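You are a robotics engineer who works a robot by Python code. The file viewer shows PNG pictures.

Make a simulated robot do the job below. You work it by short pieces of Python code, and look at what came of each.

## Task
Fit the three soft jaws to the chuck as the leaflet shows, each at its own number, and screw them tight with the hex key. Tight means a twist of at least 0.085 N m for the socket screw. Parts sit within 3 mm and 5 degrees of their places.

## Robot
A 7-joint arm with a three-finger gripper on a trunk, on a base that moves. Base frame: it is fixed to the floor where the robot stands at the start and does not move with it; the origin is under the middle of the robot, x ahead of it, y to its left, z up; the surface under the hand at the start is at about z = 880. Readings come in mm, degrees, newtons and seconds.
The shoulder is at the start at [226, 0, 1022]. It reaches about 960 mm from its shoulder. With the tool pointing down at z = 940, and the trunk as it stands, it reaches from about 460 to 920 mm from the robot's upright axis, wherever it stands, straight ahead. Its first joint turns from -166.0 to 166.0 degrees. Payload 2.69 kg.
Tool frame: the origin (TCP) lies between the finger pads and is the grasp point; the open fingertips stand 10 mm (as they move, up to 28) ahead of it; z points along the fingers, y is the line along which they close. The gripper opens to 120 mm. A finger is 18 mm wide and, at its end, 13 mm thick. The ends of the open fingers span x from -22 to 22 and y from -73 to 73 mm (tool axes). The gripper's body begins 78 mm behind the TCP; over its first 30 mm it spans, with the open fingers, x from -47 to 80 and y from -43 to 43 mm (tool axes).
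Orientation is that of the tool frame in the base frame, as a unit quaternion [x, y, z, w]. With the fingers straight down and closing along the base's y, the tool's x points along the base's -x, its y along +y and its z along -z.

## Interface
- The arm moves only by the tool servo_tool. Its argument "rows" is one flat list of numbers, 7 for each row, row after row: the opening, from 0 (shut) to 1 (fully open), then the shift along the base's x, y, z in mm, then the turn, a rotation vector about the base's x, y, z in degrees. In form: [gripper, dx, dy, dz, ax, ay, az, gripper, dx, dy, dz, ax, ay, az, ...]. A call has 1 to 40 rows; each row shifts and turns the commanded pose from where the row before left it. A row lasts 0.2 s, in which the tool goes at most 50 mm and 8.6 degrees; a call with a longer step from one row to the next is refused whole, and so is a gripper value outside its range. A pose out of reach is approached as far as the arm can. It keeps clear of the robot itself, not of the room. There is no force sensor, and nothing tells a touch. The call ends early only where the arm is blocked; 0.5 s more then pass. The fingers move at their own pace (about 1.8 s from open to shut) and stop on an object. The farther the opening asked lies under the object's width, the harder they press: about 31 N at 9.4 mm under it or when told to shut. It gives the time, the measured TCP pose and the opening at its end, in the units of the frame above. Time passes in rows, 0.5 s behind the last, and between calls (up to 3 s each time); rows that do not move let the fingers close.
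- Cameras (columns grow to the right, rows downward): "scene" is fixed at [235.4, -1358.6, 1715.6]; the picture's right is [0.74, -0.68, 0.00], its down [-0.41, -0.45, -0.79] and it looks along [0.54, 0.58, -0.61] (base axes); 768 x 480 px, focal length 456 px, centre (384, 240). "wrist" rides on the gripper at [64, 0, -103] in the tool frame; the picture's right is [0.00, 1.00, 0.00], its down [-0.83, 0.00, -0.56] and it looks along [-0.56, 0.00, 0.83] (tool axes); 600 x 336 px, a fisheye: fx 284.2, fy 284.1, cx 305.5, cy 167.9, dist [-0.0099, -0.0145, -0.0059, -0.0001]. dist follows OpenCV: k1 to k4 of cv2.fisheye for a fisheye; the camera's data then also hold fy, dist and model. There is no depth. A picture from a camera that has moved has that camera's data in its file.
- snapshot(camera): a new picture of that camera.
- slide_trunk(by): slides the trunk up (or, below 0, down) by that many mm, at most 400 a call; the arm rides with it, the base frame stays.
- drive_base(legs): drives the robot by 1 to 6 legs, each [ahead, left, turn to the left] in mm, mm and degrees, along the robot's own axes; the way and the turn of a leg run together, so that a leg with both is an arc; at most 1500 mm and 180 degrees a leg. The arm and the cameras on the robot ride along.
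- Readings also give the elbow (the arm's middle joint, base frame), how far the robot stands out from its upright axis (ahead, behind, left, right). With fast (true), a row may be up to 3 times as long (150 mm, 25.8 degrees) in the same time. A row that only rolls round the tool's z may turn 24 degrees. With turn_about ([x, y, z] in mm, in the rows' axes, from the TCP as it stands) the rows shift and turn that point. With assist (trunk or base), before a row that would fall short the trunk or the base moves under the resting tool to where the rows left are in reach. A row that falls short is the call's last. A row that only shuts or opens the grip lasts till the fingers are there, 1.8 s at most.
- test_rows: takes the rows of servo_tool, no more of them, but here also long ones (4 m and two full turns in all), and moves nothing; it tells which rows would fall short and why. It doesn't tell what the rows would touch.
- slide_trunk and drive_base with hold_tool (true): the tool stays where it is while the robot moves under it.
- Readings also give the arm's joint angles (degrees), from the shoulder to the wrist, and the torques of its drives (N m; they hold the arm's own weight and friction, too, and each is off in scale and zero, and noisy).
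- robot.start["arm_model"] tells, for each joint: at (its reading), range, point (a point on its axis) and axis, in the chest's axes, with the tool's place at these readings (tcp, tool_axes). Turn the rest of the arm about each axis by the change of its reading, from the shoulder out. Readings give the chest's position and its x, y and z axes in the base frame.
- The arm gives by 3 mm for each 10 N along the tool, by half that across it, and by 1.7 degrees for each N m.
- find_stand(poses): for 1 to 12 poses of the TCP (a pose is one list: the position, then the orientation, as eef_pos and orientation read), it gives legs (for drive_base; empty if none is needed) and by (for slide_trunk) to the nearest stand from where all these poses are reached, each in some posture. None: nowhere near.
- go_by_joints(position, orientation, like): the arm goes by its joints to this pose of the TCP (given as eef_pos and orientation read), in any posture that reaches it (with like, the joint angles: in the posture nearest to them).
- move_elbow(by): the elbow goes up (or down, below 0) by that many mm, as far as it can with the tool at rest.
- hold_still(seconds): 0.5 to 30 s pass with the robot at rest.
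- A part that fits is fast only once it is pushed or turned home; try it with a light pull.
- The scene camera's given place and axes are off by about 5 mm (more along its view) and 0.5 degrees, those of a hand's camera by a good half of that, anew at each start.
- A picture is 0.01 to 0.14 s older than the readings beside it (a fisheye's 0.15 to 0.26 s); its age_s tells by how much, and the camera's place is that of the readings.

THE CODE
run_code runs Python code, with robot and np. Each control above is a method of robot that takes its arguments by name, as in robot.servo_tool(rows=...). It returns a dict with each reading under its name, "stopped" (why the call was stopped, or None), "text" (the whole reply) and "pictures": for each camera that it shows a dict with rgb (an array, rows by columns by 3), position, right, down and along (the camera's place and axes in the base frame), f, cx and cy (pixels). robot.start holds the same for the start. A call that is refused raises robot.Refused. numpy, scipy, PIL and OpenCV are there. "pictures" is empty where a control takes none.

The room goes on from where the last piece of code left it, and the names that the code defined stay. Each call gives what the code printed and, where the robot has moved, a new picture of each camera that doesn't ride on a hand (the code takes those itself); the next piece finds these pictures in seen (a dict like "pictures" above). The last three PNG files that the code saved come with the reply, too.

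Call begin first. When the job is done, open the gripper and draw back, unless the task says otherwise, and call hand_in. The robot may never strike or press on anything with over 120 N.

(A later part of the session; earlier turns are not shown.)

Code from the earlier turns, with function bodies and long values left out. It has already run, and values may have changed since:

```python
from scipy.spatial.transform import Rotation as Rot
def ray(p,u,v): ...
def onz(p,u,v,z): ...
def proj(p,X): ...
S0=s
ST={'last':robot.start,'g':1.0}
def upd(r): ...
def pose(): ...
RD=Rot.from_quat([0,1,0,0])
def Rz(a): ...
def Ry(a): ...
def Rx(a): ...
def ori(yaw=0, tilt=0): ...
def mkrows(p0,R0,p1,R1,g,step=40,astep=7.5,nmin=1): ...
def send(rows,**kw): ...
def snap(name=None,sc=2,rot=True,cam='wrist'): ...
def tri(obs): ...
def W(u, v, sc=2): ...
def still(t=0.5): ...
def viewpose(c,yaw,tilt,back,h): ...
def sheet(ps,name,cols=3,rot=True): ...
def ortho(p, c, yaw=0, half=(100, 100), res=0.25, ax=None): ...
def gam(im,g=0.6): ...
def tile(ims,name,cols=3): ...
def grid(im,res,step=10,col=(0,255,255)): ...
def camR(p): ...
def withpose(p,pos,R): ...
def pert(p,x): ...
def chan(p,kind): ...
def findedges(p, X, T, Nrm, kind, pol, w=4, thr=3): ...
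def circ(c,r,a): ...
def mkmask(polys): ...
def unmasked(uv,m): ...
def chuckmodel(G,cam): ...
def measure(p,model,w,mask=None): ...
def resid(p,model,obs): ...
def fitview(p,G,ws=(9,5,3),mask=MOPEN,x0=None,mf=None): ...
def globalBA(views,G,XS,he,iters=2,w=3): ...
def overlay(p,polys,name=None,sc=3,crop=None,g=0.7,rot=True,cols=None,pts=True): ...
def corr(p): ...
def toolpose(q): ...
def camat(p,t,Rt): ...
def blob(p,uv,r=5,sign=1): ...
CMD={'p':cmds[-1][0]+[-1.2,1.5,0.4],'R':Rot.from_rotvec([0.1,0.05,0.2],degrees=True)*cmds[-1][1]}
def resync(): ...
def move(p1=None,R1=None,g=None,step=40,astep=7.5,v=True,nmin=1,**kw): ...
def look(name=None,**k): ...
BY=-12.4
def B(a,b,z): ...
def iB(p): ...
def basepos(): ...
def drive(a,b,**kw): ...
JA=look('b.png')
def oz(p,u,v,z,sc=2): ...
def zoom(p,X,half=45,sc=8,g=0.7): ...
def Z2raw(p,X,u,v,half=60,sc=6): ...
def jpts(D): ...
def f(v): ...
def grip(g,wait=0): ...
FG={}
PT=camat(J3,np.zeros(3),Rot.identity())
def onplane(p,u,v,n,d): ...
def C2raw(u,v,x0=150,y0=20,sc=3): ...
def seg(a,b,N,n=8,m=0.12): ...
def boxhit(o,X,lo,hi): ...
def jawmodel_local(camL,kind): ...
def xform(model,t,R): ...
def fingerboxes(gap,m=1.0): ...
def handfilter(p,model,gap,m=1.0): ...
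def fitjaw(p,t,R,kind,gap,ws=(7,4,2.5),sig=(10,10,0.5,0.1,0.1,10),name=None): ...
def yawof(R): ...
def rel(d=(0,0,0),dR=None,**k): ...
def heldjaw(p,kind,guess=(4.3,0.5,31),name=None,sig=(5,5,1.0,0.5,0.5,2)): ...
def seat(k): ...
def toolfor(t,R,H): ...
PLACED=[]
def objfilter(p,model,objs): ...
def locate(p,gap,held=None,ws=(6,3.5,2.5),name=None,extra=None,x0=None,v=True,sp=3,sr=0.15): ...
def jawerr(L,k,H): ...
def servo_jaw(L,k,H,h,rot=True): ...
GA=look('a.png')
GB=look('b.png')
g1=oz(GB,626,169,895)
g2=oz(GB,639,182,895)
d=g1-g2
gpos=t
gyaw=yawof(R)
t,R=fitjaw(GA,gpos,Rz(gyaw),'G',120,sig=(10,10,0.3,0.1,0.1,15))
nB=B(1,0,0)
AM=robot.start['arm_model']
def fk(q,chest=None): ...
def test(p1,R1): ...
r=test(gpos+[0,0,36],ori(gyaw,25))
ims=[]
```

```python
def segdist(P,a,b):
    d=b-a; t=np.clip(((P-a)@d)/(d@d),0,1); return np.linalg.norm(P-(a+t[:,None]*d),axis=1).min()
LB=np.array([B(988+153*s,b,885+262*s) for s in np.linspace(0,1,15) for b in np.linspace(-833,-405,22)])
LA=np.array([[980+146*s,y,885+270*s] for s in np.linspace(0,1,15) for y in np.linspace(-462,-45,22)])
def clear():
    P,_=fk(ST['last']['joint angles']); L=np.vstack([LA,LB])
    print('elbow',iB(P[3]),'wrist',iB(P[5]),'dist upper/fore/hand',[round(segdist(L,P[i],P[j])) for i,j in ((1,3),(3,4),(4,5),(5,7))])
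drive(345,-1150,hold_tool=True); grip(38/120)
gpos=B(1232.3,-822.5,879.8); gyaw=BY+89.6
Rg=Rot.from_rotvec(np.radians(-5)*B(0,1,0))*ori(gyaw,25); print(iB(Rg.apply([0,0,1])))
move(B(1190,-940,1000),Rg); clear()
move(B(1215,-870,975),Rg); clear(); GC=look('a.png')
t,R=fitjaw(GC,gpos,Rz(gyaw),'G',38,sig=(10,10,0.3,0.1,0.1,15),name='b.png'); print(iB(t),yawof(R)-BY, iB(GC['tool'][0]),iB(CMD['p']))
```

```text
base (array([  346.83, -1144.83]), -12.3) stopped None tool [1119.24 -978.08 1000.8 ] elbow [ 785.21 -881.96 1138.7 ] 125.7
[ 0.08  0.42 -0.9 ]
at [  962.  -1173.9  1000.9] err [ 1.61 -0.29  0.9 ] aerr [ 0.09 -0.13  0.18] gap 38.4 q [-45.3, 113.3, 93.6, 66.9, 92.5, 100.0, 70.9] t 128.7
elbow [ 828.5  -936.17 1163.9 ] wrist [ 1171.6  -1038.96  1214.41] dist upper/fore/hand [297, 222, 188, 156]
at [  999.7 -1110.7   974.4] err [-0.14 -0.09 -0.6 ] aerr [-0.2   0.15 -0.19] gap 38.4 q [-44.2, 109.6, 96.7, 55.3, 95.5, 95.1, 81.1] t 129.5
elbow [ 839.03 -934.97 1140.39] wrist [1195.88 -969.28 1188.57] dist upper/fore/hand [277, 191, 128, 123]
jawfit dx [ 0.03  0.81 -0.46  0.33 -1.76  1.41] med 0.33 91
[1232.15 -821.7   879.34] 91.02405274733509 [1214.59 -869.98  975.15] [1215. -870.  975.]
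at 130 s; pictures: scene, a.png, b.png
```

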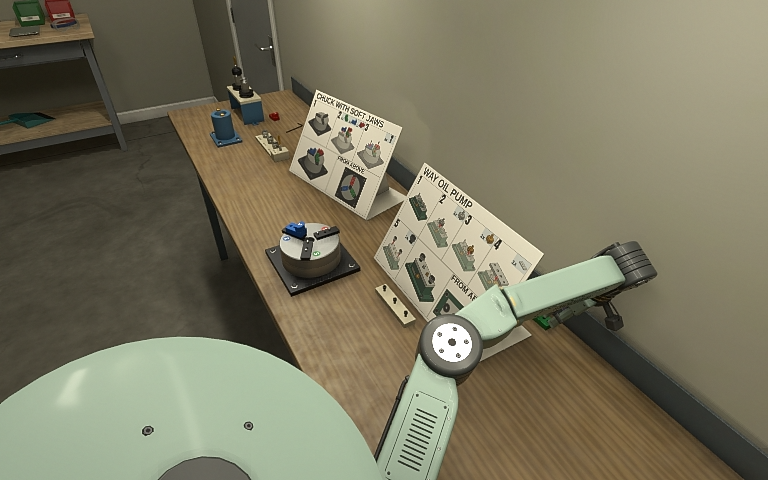

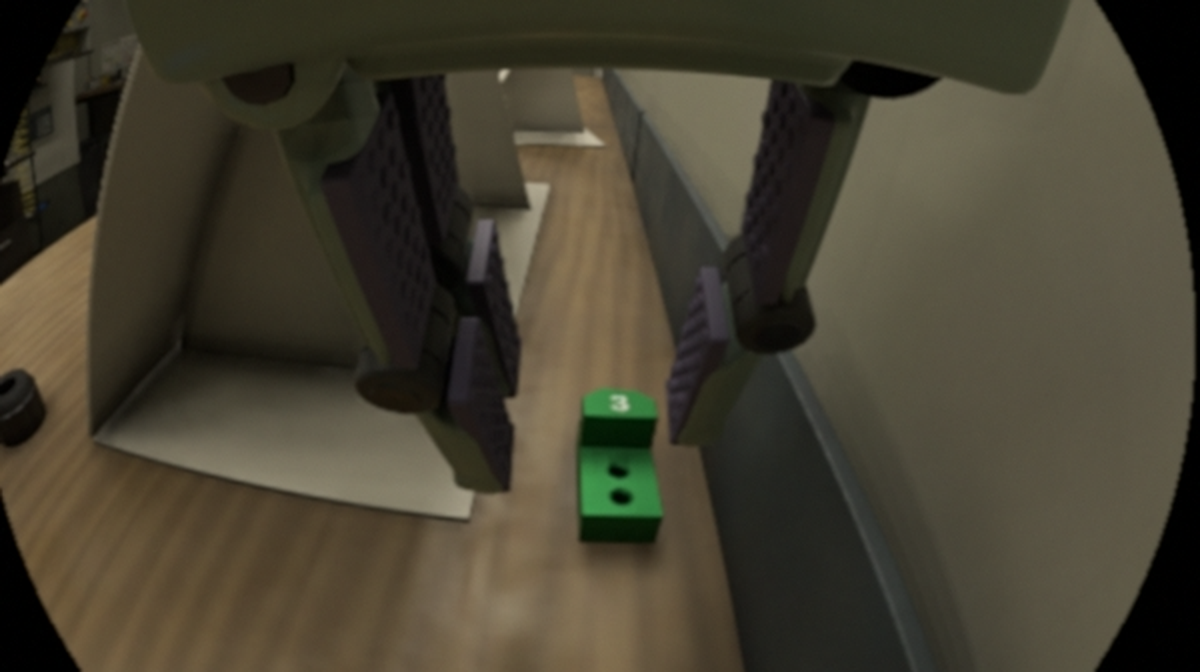

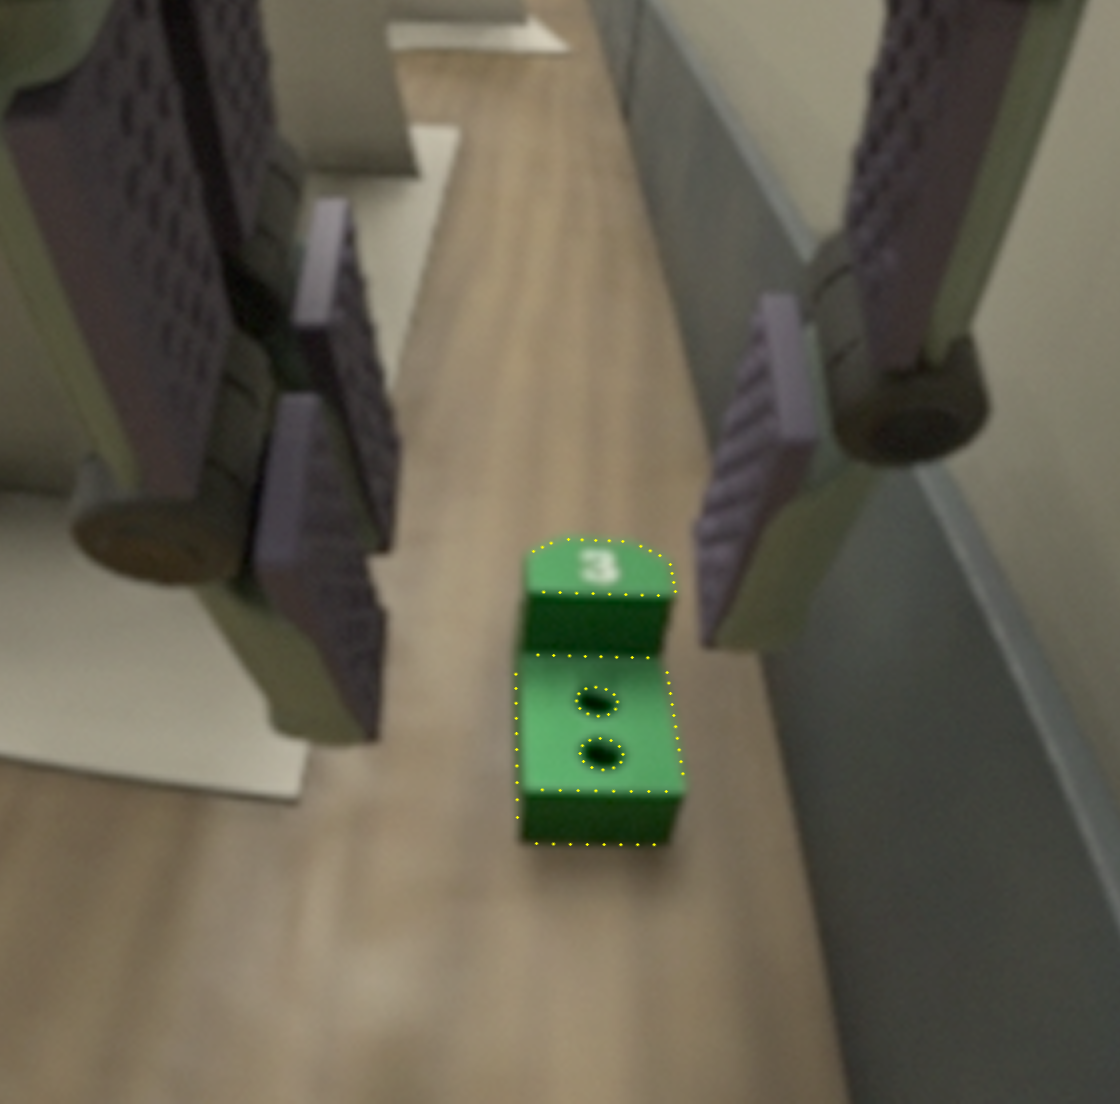

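```python
print('rail',iB(oz(GC,740,640,879.6)),iB(oz(GC,700,450,879.6)))
gp=B(1229,-819,918.5)
move(gp+B(0,-10,22),Rg,step=15); clear(); GD=look()
t,R=fitjaw(GD,gpos,Rz(gyaw),'G',38,sig=(10,10,0.3,0.02,0.02,15),name='b.png'); print(iB(t),yawof(R)-BY, iB(GD['tool'][0]),iB(CMD['p']))
```

```text
rail [1270.98 -885.91  879.6 ] [1271.17 -791.49  879.6 ]
at [ 1023.1 -1073.4   939.1] err [ 0.79  0.17 -1.4 ] aerr [-0.14  0.02 -0.04] gap 38.4 q [-42.5, 105.7, 99.0, 47.1, 97.7, 90.8, 86.7] t 131.1
elbow [ 850.62 -937.65 1115.62] wrist [1210.28 -928.2  1152.9 ] dist upper/fore/hand [257, 165, 90, 111]
jawfit dx [-0.1  -0.02 -0.2   0.01 -0.    2.12] med 0.38 89
[1232.21 -822.54  879.6 ] 91.71867127578605 [1229.86 -828.5   939.68] [1229.  -829.   940.5]
at 132 s; pictures: scene, b.png
```

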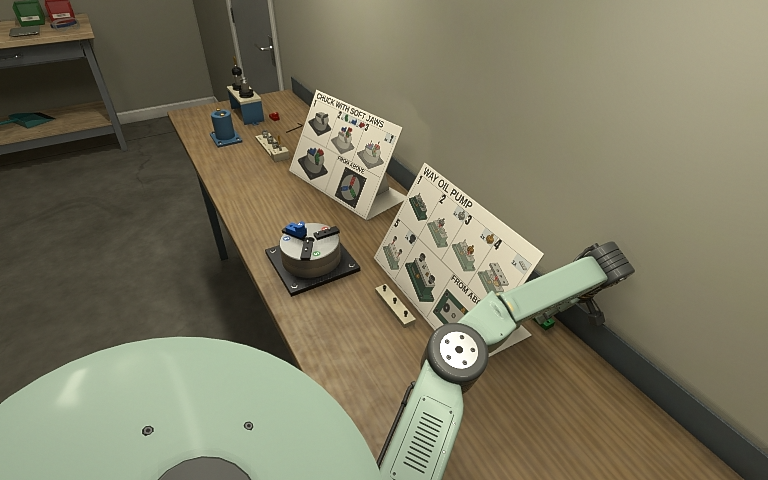

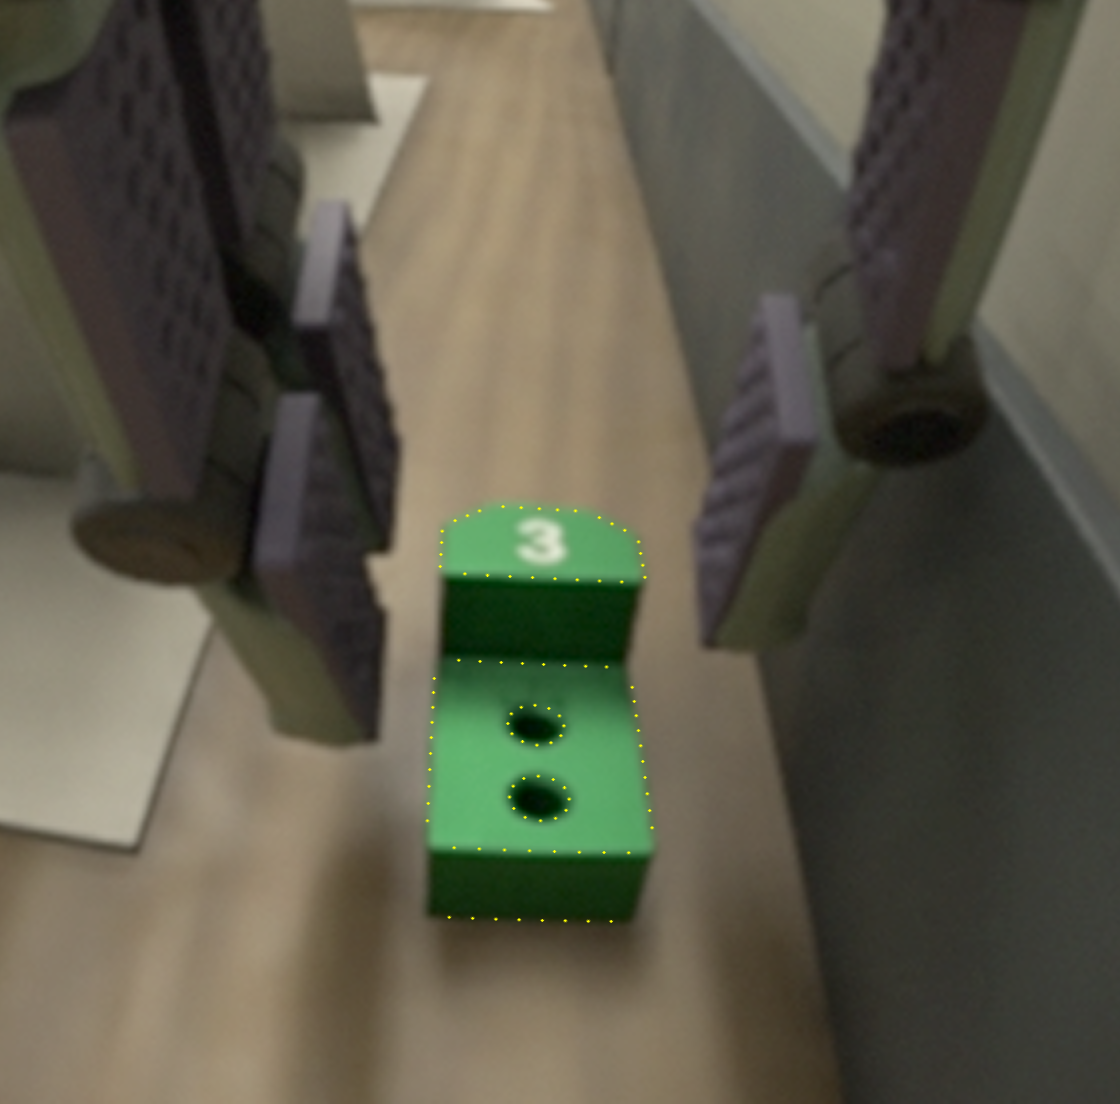

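```python
Rg=Rz(1.7)*Rg
move(B(1228.7,-819,919.2),Rg,step=8); clear(); GE=look('a.png')
t,R=fitjaw(GE,gpos,Rz(BY+91.5),'G',38,sig=(10,10,0.3,0.02,0.02,15)); print(iB(t),yawof(R)-BY, iB(GE['tool'][0]),iB(CMD['p']))
r=grip(0,1); print('gap',r['finger_gap'])
move(B(1222,-835,950),Rg,step=10); GF=look()
def heldjaw2(p,kind,H,name=None,sig=(5,5,5,5,5,5),ws=(7,4,2.5)):
    tt,Rt=p['tool']
    t,R=fitjaw(p,tt+Rt.apply(H[0]),Rt*H[1],kind,28,sig=sig,name=name,ws=ws)
    tl=Rt.inv().apply(t-tt); Rl=Rt.inv()*R
    print('in hand',tl,(Rl*RD).as_rotvec(degrees=True)); return tl,Rl
tt,Rt=GE['tool']; tl=Rt.inv().apply(t-tt); tl[1]=0.6
HG=(tl,ori(0,25).inv()); print(tl)
HG=heldjaw2(GF,'G',HG,name='b.png'); print(GF['gap'])
```

```text
at [ 1022.6 -1063.7   917.8] err [-1.57  0.04 -1.4 ] aerr [-0.15 -0.07 -0.18] gap 38.4 q [-42.8, 104.0, 99.9, 46.7, 98.4, 89.4, 85.3] t 132.7
elbow [ 851.33 -934.3  1104.77] wrist [1211.75 -918.82 1131.14] dist upper/fore/hand [250, 155, 82, 111]
jawfit dx [-1.54 -0.97  0.28  0.02 -0.    0.25] med 0.37 85
[1231.   -823.78  880.08] 91.74745083790415 [1227.88 -819.36  918.47] [1228.7 -819.   919.2]
gap 27.9
at [ 1013.8 -1078.1   950.1] err [-0.39 -0.17  0.1 ] aerr [ 0.   -0.08 -0.17] gap 27.9 q [-43.4, 106.9, 98.6, 49.6, 97.0, 92.3, 83.9] t 135.6
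[20.3   0.6  33.02]
jawfit dx [-0.51  0.12  0.4   1.19  1.18  0.78] med 0.23 78
in hand [20.09  1.08 32.63] [-1.52 23.99 -0.38]
27.9
at 136 s; pictures: scene, a.png, b.png
```

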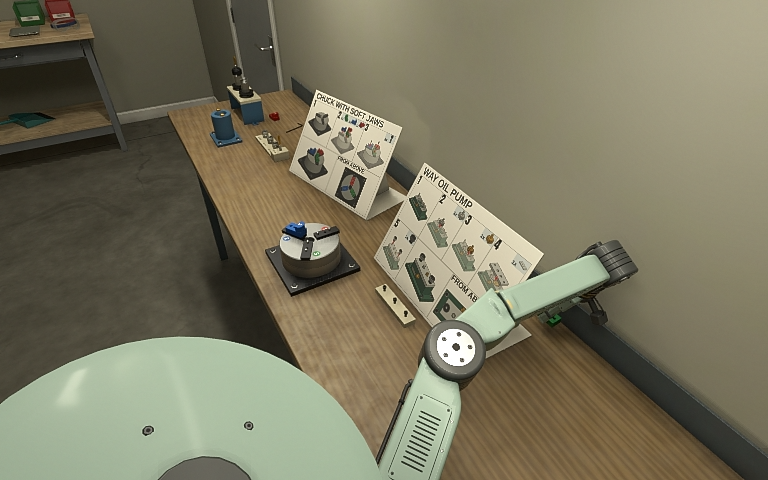

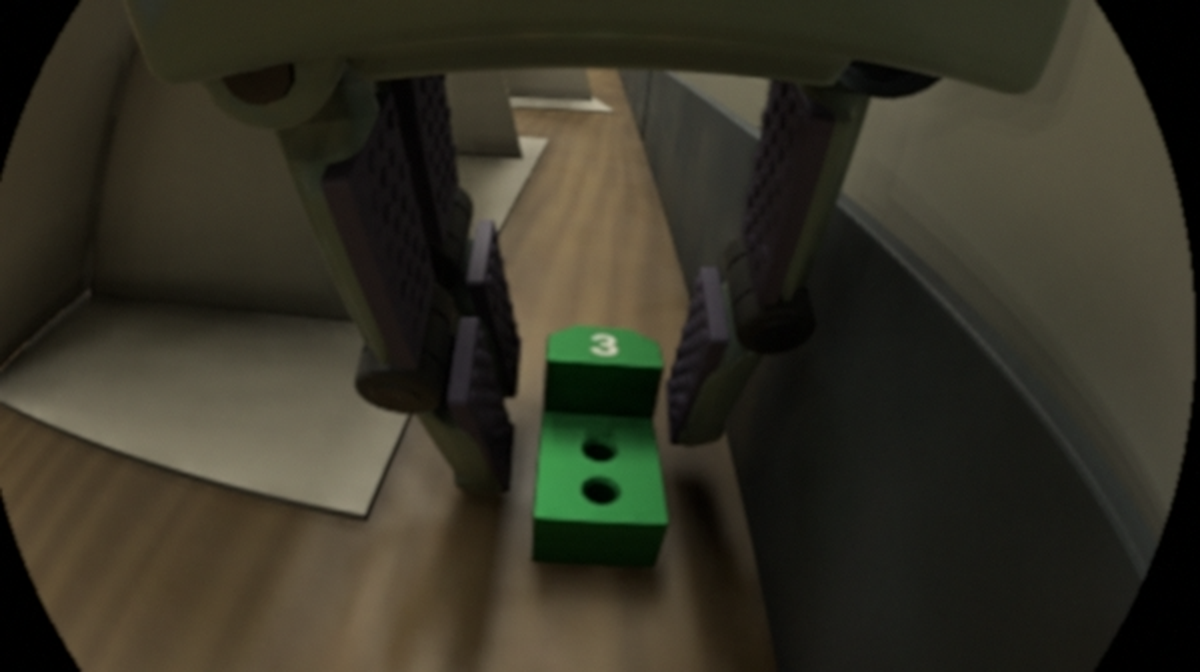

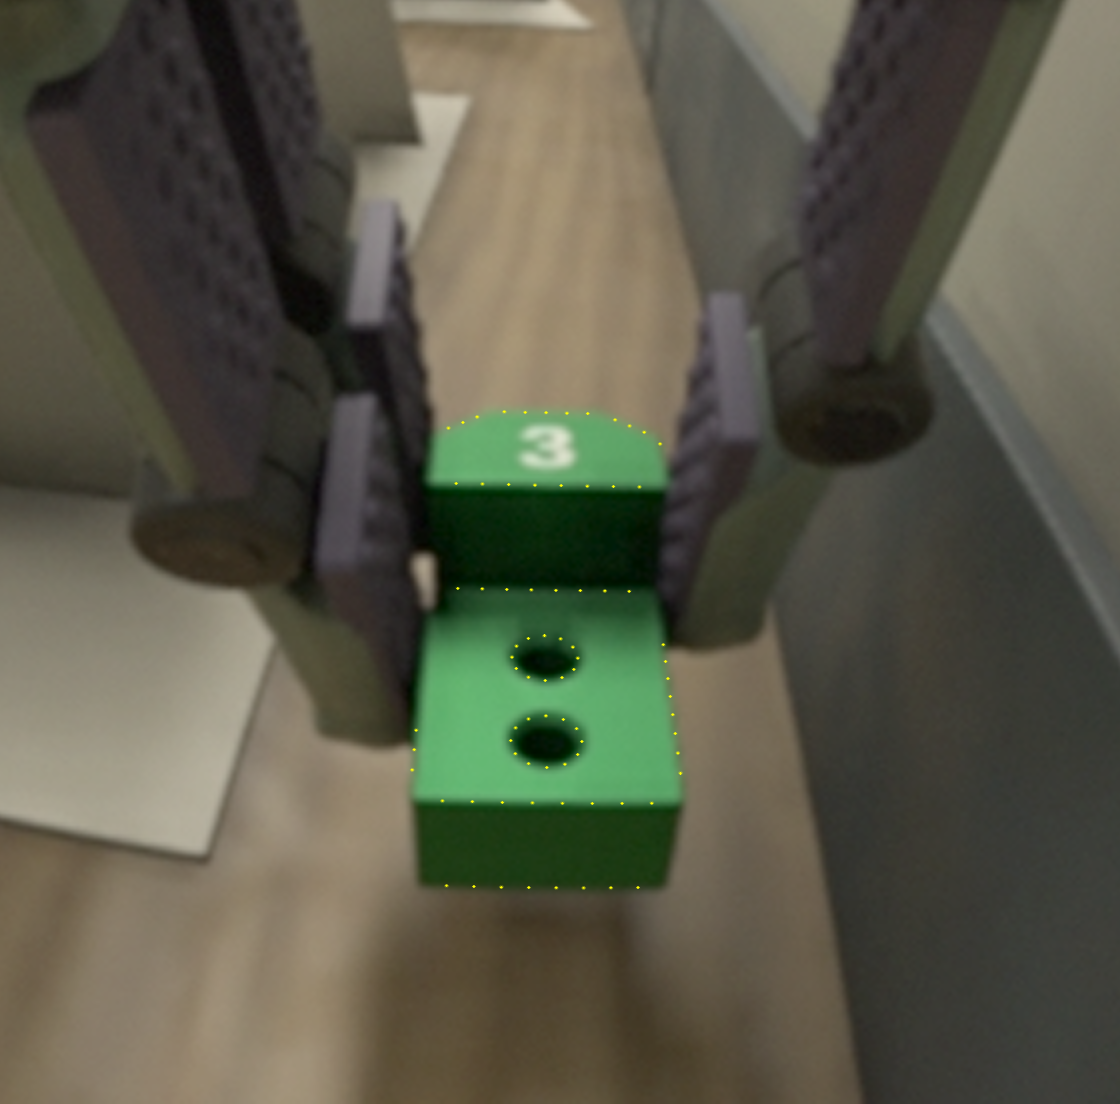

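```python
move(B(1195,-950,990),Rg); clear()
HG=(np.array([20.2,0.9,32.7]),Rx(-0.7)*ori(0,24.4).inv())
py=BY+60; pp=B(1060,-1040,879.8)
tp,Rp=toolfor(pp,Rz(py),HG)
move(tp+[0,0,50],Rp); clear()
move(tp+[0,0,6],Rp,step=15); move(tp+[0,0,-0.3],Rp,step=3)
q=look(); print(q['tq'],q['tool'][0]-tp)
grip(55/120); rel([0,0,30],step=15,v=False)
move(pp+Rz(py).apply([4,0,65]),ori(py)); q=look()
t,R=fitjaw(q,pp,Rz(py),'G',55,sig=(10,10,0.3,0.02,0.02,15),name='a.png'); print(t-pp,yawof(R)-py,q['tool'][0]-CMD['p'])
```

```text
at [  962.6 -1184.6   991.1] err [-0.52 -0.15  1.1 ] aerr [ 0.16 -0.1  -0.16] gap 27.9 q [-43.8, 112.8, 94.9, 66.7, 92.4, 99.8, 68.3] t 137.3
elbow [ 835.27 -941.95 1160.15] wrist [ 1177.81 -1049.94  1202.97] dist upper/fore/hand [292, 219, 192, 170]
at [  814.2 -1240.6   966.8] err [-1.41 -0.51 -1.13] aerr [ 0.27 -0.05  0.15] gap 27.9 q [-63.4, 114.3, 82.2, 110.6, 88.2, 95.4, 72.5] t 138.8
elbow [ 748.21 -871.81 1175.89] wrist [ 1011.43 -1119.86  1180.58] dist upper/fore/hand [356, 292, 279, 205]
at [  816.3 -1239.4   922.3] err [ 0.69  0.69 -1.63] aerr [ 0.32 -0.16  0.14] gap 27.9 q [-62.8, 111.6, 86.7, 113.0, 92.1, 92.5, 69.7] t 139.8
at [  814.8 -1239.9   918.3] err [-0.81  0.19  0.67] aerr [ 0.26 -0.3   0.11] gap 27.9 q [-62.7, 111.3, 87.3, 113.3, 92.8, 92.2, 69.2] t 140.7
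[1.16, 15.4, -7.44, -0.77, 0.01, 0.06, 0.14] [-1.18 -0.13  0.06]
at [  813.6 -1240.3   943.8] err [-1.05  0.1  -1.  ] aerr [-0.05  0.1  -0.21] gap 54.8 q [-63.7, 105.4, 80.3, 97.7, 73.2, 97.1, 84.0] t 144.1
jawfit dx [-0.53 -0.38 -0.77  0.   -0.    0.06] med 0.19 95
[-0.53 -0.38 -0.77] 0.05816629870985679 [-0.94  0.11 -0.52]
at 145 s; pictures: scene, a.png
```

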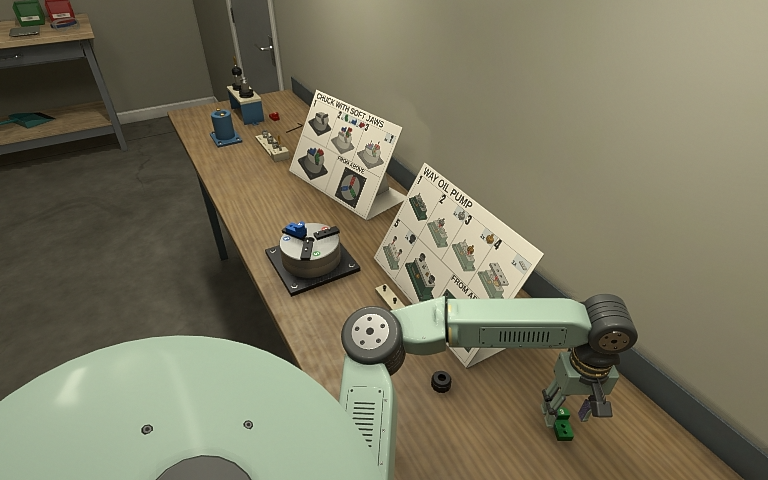

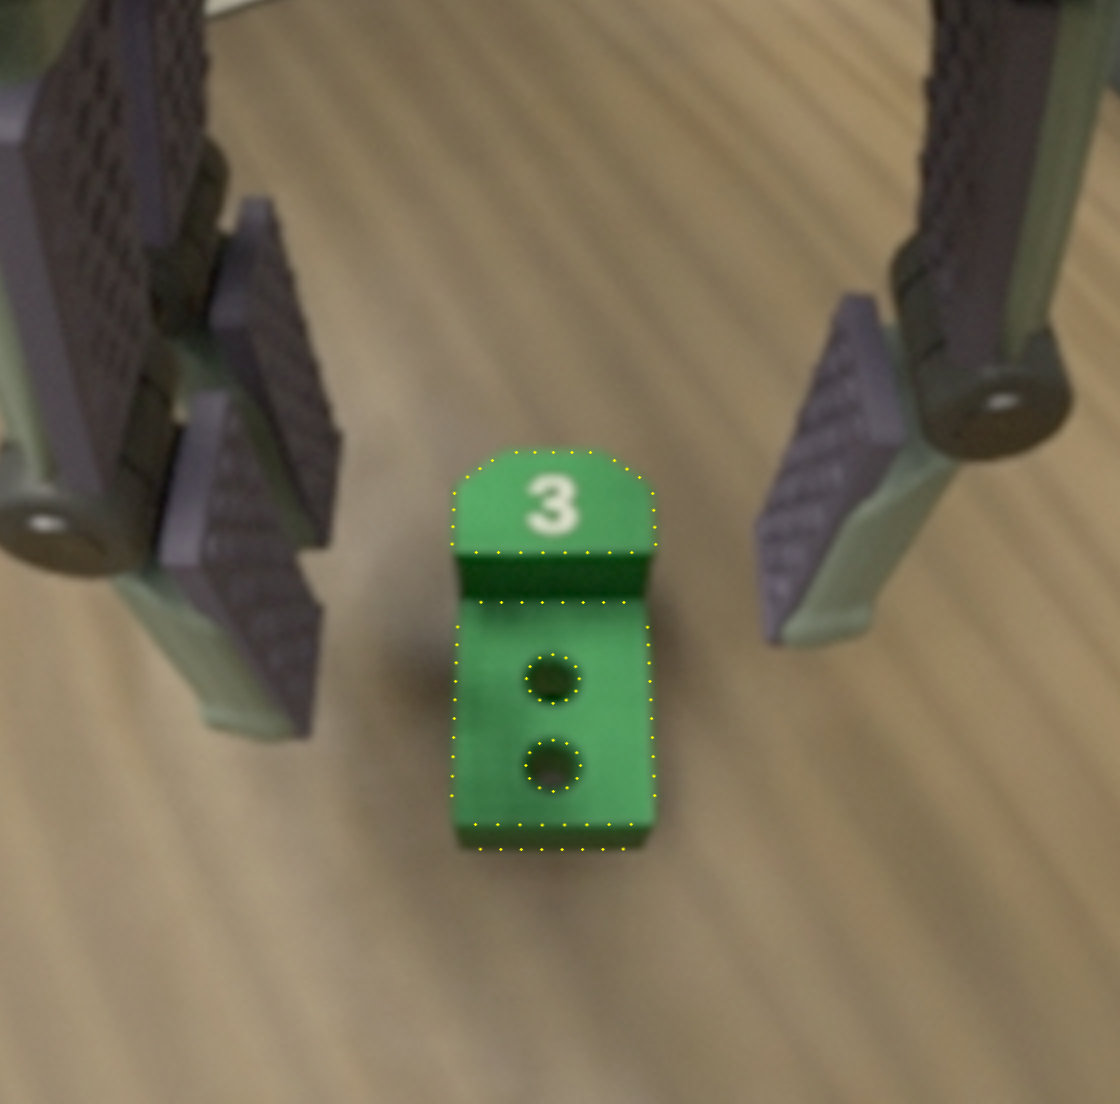

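```python
def pickjaw(q,t,R,kind):
    tt,Rt=q['tool']; tp,Rp=toolfor([t[0],t[1],879.8],Rz(yawof(R)),(np.array([4.2,0.6,31.0]),RD.inv()))
    rel(tp-tt,Rp*Rt.inv(),step=12); q=look()
    t,R=fitjaw(q,[t[0],t[1],879.8],R,kind,55,sig=(10,10,0.3,0.02,0.02,15)); tt,Rt=q['tool']; print('rel',Rt.inv().apply(t-tt))
    r=grip(0,1); print('gap',r['finger_gap'])
    rel([0,0,40],step=15); q=look()
    return heldjaw2(q,kind,(np.array([4.2,0.6,31.0]),RD.inv()),sig=(5,5,1,0.3,0.3,2),name='b.png')
HG=pickjaw(q,t,R,'G')
rel([0,0,130]); move(B(880,-1130,1085),ori(BY+50))
drive(240,-230)
ts,Rs=seat(2); tp,Rp=toolfor(ts+[0,0,35],Rs,(HG[0],RD.inv()))
move(tp+[0,0,40],Rp); move(tp,Rp)
L1=locate(look(),28,HG,name='a.png'); H2=heldjaw2(L1,'G',HG,sig=(5,5,1,0.3,0.3,2)); jawerr(L1,2,HG)
```

```text
at [  816.5 -1241.    911.3] err [ 0.87  0.15 -0.02] aerr [0.12 0.07 0.05] gap 54.8 q [-63.8, 103.1, 83.1, 99.5, 76.0, 94.5, 82.8] t 145.5
jawfit dx [ 0.67 -0.17  0.81  0.   -0.    0.04] med 0.22 91
rel [ 4.96  0.65 31.03]
gap 27.8
at [  815.4 -1240.6   951.6] err [-0.23  0.55  0.28] aerr [0.12 0.07 0.05] gap 27.8 q [-63.4, 105.9, 80.0, 97.0, 72.9, 97.6, 83.7] t 148.2
jawfit dx [-0.67 -0.5  -0.   -0.07 -0.35 -0.18] med 0.21 70
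in hand [ 5.02  0.76 31.  ] [ 0.31 -0.18  0.18]
at [  815.7 -1240.9  1081.3] err [ 0.07  0.25 -0.02] aerr [0.12 0.07 0.05] gap 27.8 q [-60.0, 115.3, 72.2, 84.0, 65.4, 108.7, 87.7] t 150.0
at [  616.5 -1291.   1082.8] err [-0.32  1.61 -2.2 ] aerr [ 0.4  -0.11  0.07] gap 27.8 q [-74.4, 115.8, 52.5, 118.6, 48.2, 106.1, 70.9] t 151.7
base (array([ 234.13, -231.32]), -11.7) stopped None tool [ 769.05 -209.14 1083.4 ] elbow [ 569.56   68.09 1197.6 ] 159.2
at [ 715.9 -547.1 1073.5] err [-0.67  0.13  0.19] aerr [ 0.15 -0.06  0.06] gap 27.8 q [-40.2, 117.6, 63.2, 107.5, 54.7, 104.1, 42.0] t 160.6
at [ 715.8 -546.5 1031.6] err [-0.77  0.73 -1.71] aerr [0.1  0.05 0.06] gap 27.8 q [-40.9, 114.8, 66.2, 112.5, 57.7, 100.4, 40.7] t 161.3
locate dx [ 0.26 -0.46 -0.08  0.03 -0.09 -0.03] med 0.09 81
jawfit dx [ 0.12  0.13 -0.16  0.13 -0.21  0.24] med 0.21 74
in hand [ 4.84  0.76 31.16] [ 0.37 -0.42 -0.06]
jaw err (seat axes) [ 0.36  0.59 34.18] ang [-0.35 -0.36 -0.14]
at 162 s; pictures: scene, b.png, a.png
```

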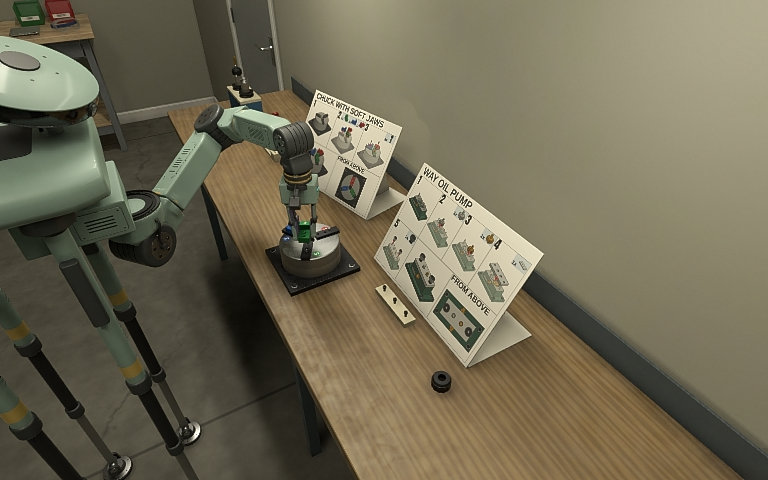

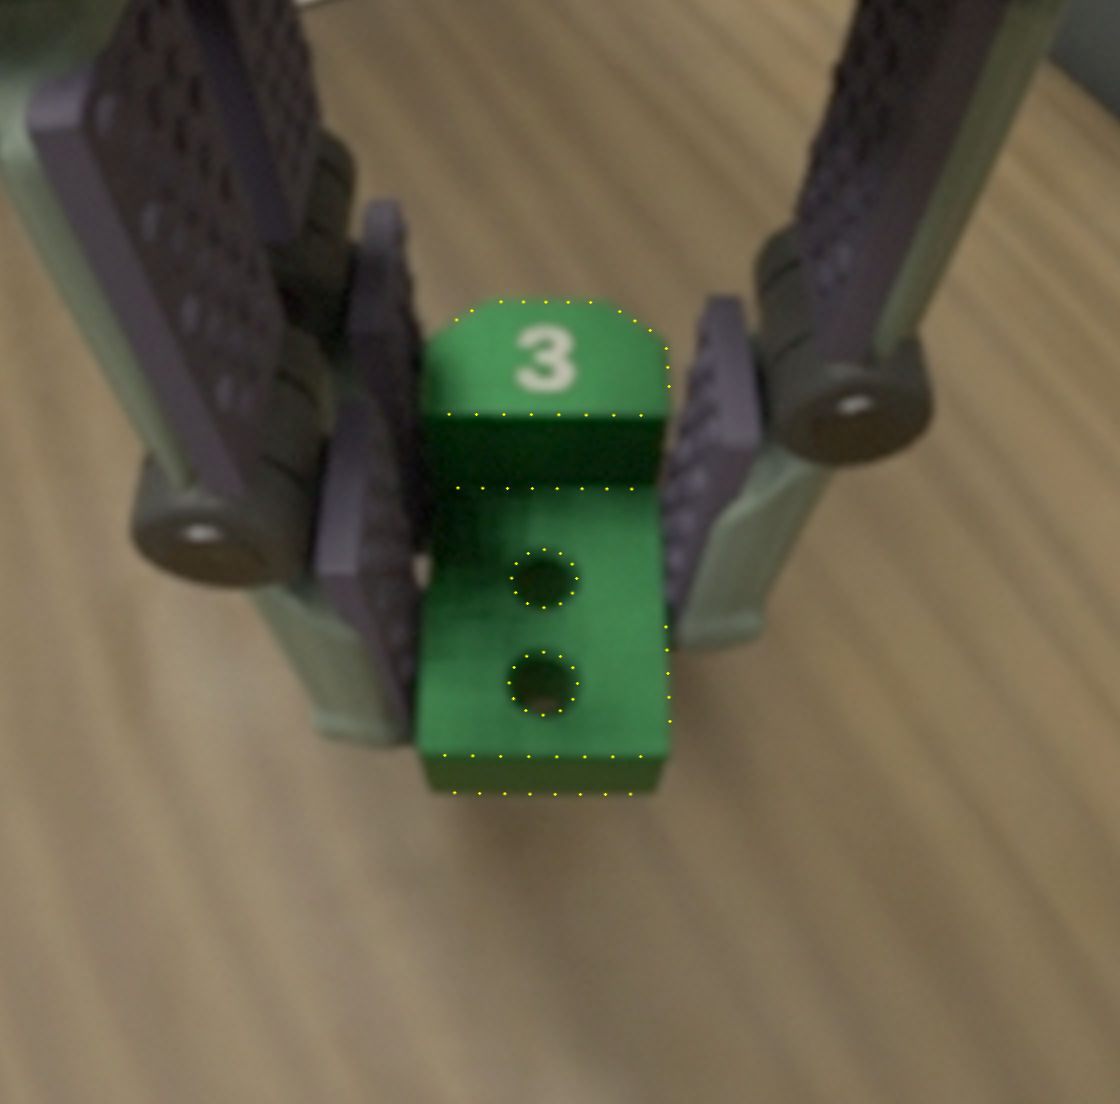

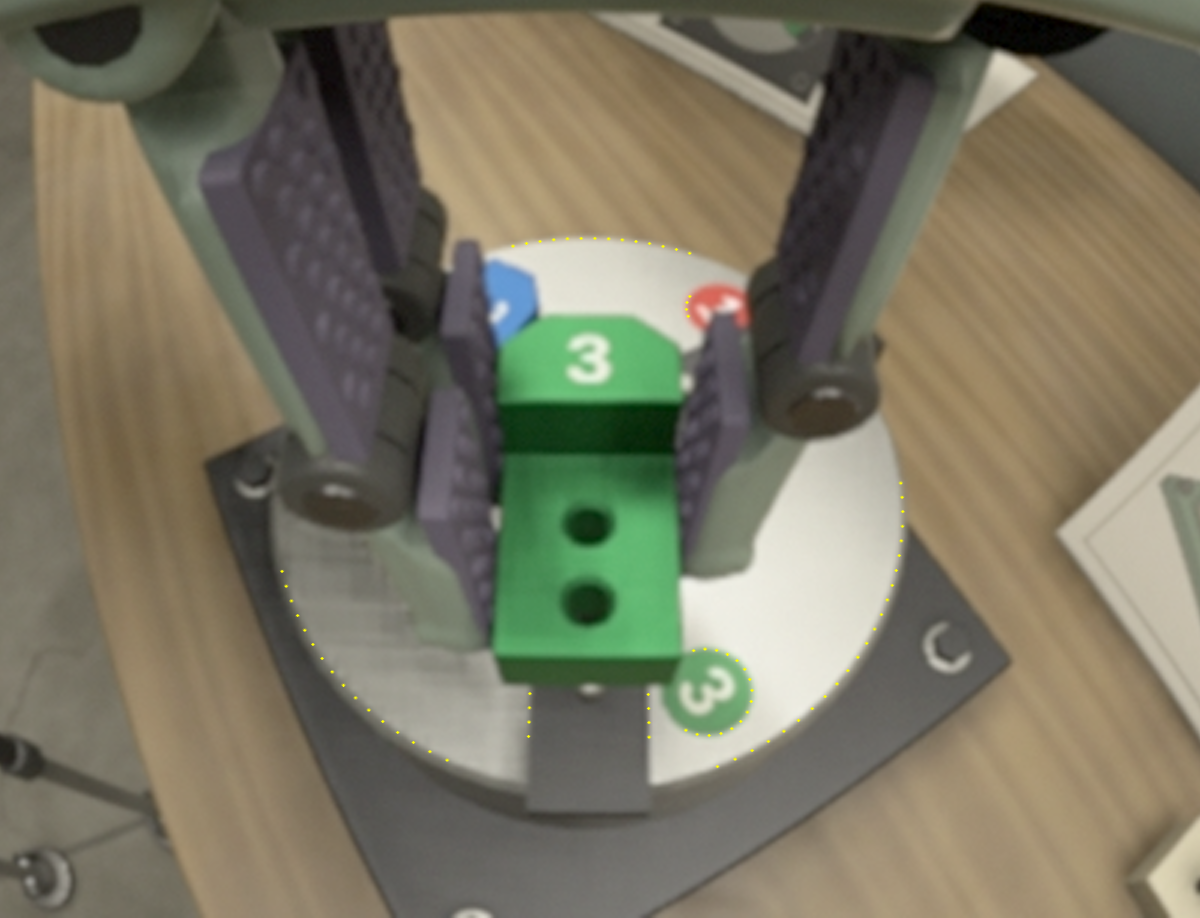

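```python
HG=(np.array([4.9,0.7,31.05]),RD.inv()*Rz(-0.1))
def lower_jaw(L,k,H,kind):
    servo_jaw(L,k,H,12)
    L=locate(look(),28,H); e,a=jawerr(L,k,H)
    servo_jaw(L,k,H,9,rot=False)
    L=locate(look(),28,H); e,a=jawerr(L,k,H)
    rel([-0.5*e[0],-0.5*e[1],3.5-e[2]],step=2,v=False)
    L=locate(look(),28,H,name='a.png'); jawerr(L,k,H); heldjaw2(L,kind,H,sig=(5,5,1,0.3,0.3,2)); print(L['tq']); return L
L4=lower_jaw(L1,2,HG,'G')
```

```text
locate dx [ 0.77 -0.16 -0.47 -0.01  0.01  0.1 ] med 0.08 72
jaw err (seat axes) [-0.38 -0.37 12.17] ang [-0.06  0.32 -0.05]
locate dx [-0.   -0.24 -0.84  0.    0.01  0.04] med 0.08 72
jaw err (seat axes) [ 0.67 -0.04  9.22] ang [-0.07  0.29 -0.04]
locate dx [0.01 0.19 0.38 0.01 0.01 0.07] med 0.08 69
jaw err (seat axes) [-0.15  0.04  3.45] ang [-0.1   0.28 -0.03]
jawfit dx [-0.11  0.08  0.14  0.32 -0.35 -0.09] med 0.22 74
in hand [ 4.92  0.83 30.91] [ 0.04 -0.47  0.19]
[0.75, 14.29, -7.84, -2.53, -0.09, -0.03, 0.1]
at 166 s; pictures: scene, a.png
```

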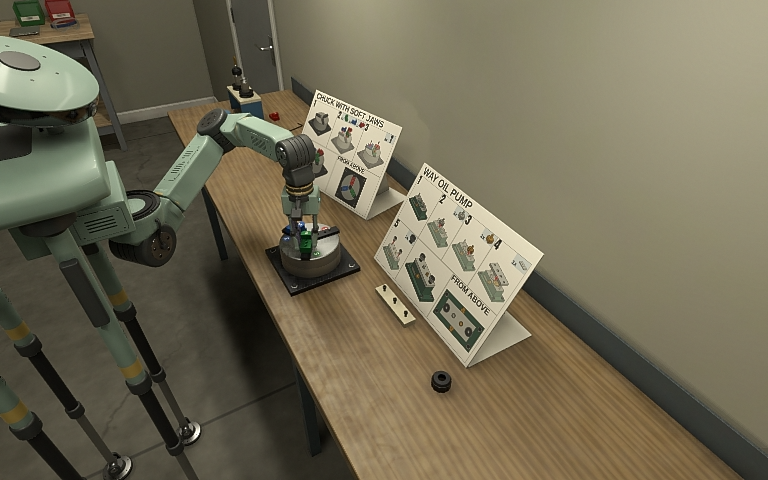

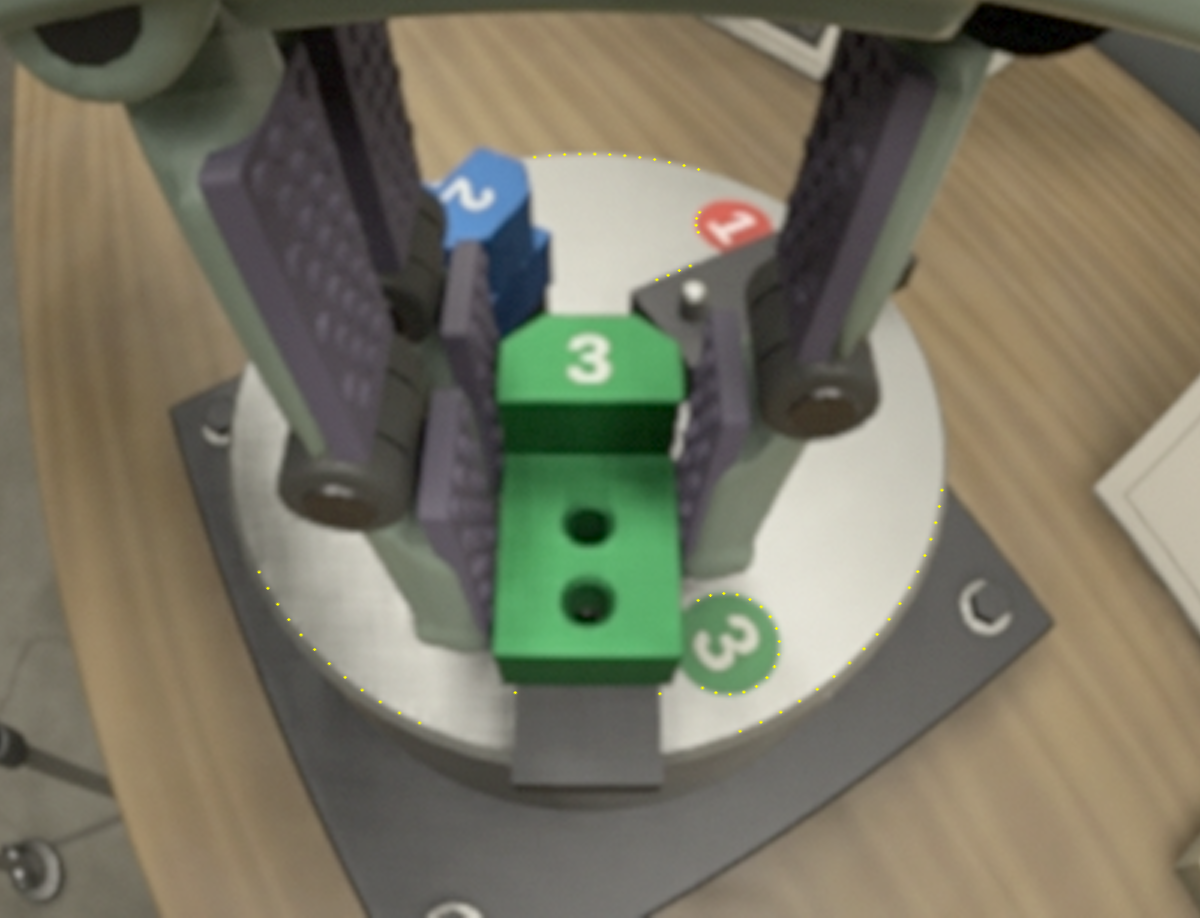

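```python
def press_release(k,H,kind):
    rel([0,0,-6],step=2,v=False)
    L=locate(look(),28,H); e,a=jawerr(L,k,H); print(L['tq'])
    if e[2]>1.8: print('NOT SEATED'); return L
    rel([0,0,2.5],v=False)
    grip(46/120); rel([0,0,50],step=15,v=False); grip(1.0); PLACED.append((k,kind))
    L=locate(look('b.png'),120)
    t,R=fitjaw(L,*seat(k),kind,120,sig=(3,3,2,.1,.1,3),name='a.png'); ts,Rs=seat(k); print(Rs.inv().apply(t-ts),(Rs.inv()*R).as_rotvec(degrees=True)); return L
L7=press_release(2,HG,'G')
```

```text
locate dx [ 0.42  0.08 -0.61  0.01  0.02  0.06] med 0.07 66
jaw err (seat axes) [-0.12  0.08  0.91] ang [-0.07  0.02 -0.01]
[0.7, 12.7, -5.29, -1.18, -0.27, -0.15, 0.1]
locate dx [ 0.15  0.56 -0.39  0.09 -0.05 -0.03] med 0.14 200
jawfit dx [ 0.2   0.27 -0.3   0.08 -0.06  0.19] med 0.31 87
[ 0.33  0.04 -0.3 ] [ 0.   -0.1   0.19]
at 171 s; pictures: scene, b.png, a.png
```

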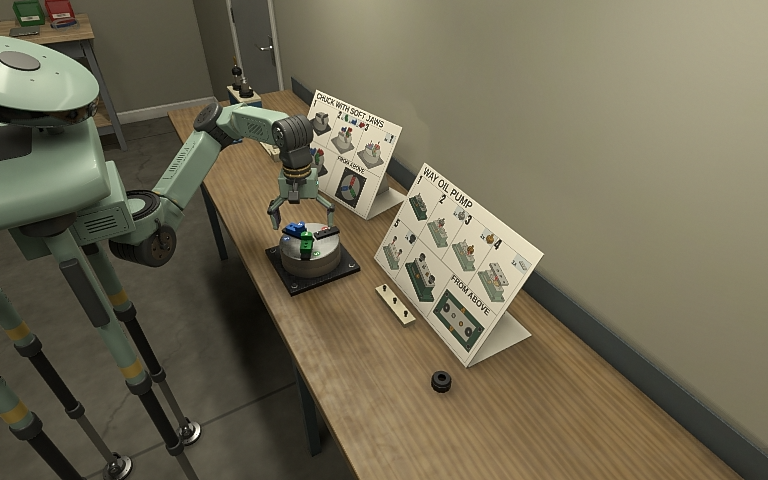

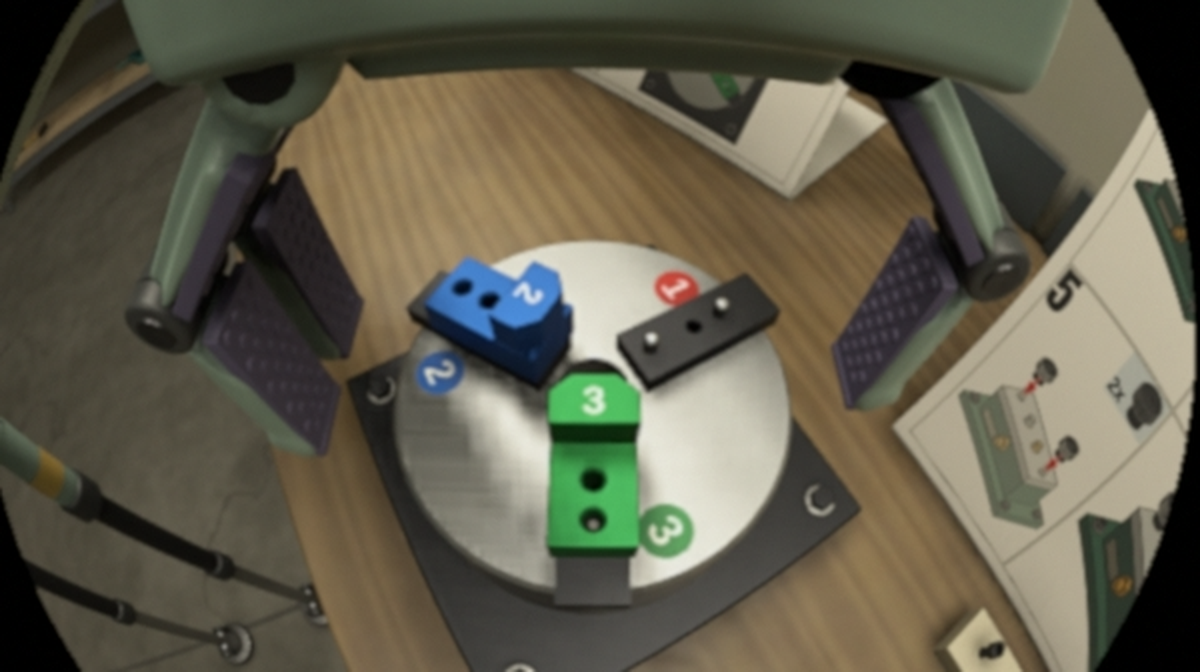

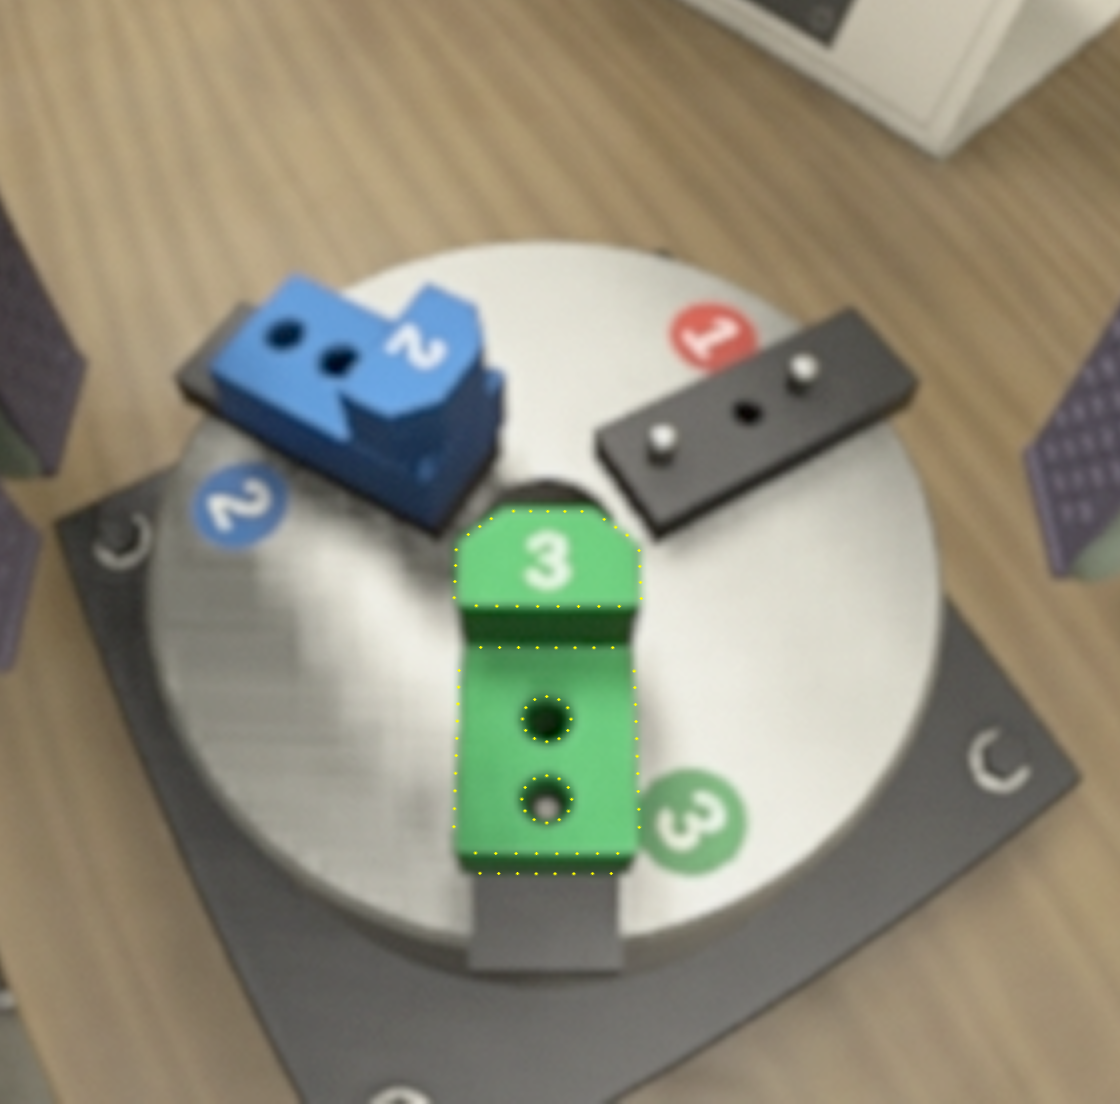

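```python
move(B(790,-280,1130),ori(BY+15))
drive(280,480)
print(iB(CMD['p']))
move(B(900,540,1130),ori(BY+10)); RA=look('a.png'); clear()
```

```text
at [ 710.2 -442.  1130.2] err [-1.25  1.11  0.2 ] aerr [ 0.01 -0.23  0.15] gap 119.0 q [-53.6, 114.2, 49.5, 108.5, 50.5, 115.5, 92.3] t 173.2
base (array([279.85, 483.27]), -11.6) stopped None tool [ 834.81  439.92 1130.3 ] elbow [ 712.37  731.84 1190.4 ] 179.2
[ 834.81  439.92 1130.3 ]
at [ 994.4  334.7 1131.2] err [-0.56  0.56  1.2 ] aerr [0.   0.11 0.22] gap 119.0 q [-63.2, 115.6, 56.9, 97.7, 56.6, 115.5, 120.7] t 180.4
elbow [ 670.8   758.87 1193.92] wrist [ 900.33  538.36 1365.78] dist upper/fore/hand [578, 628, 452, 392]
at 181 s; pictures: scene, a.png
```

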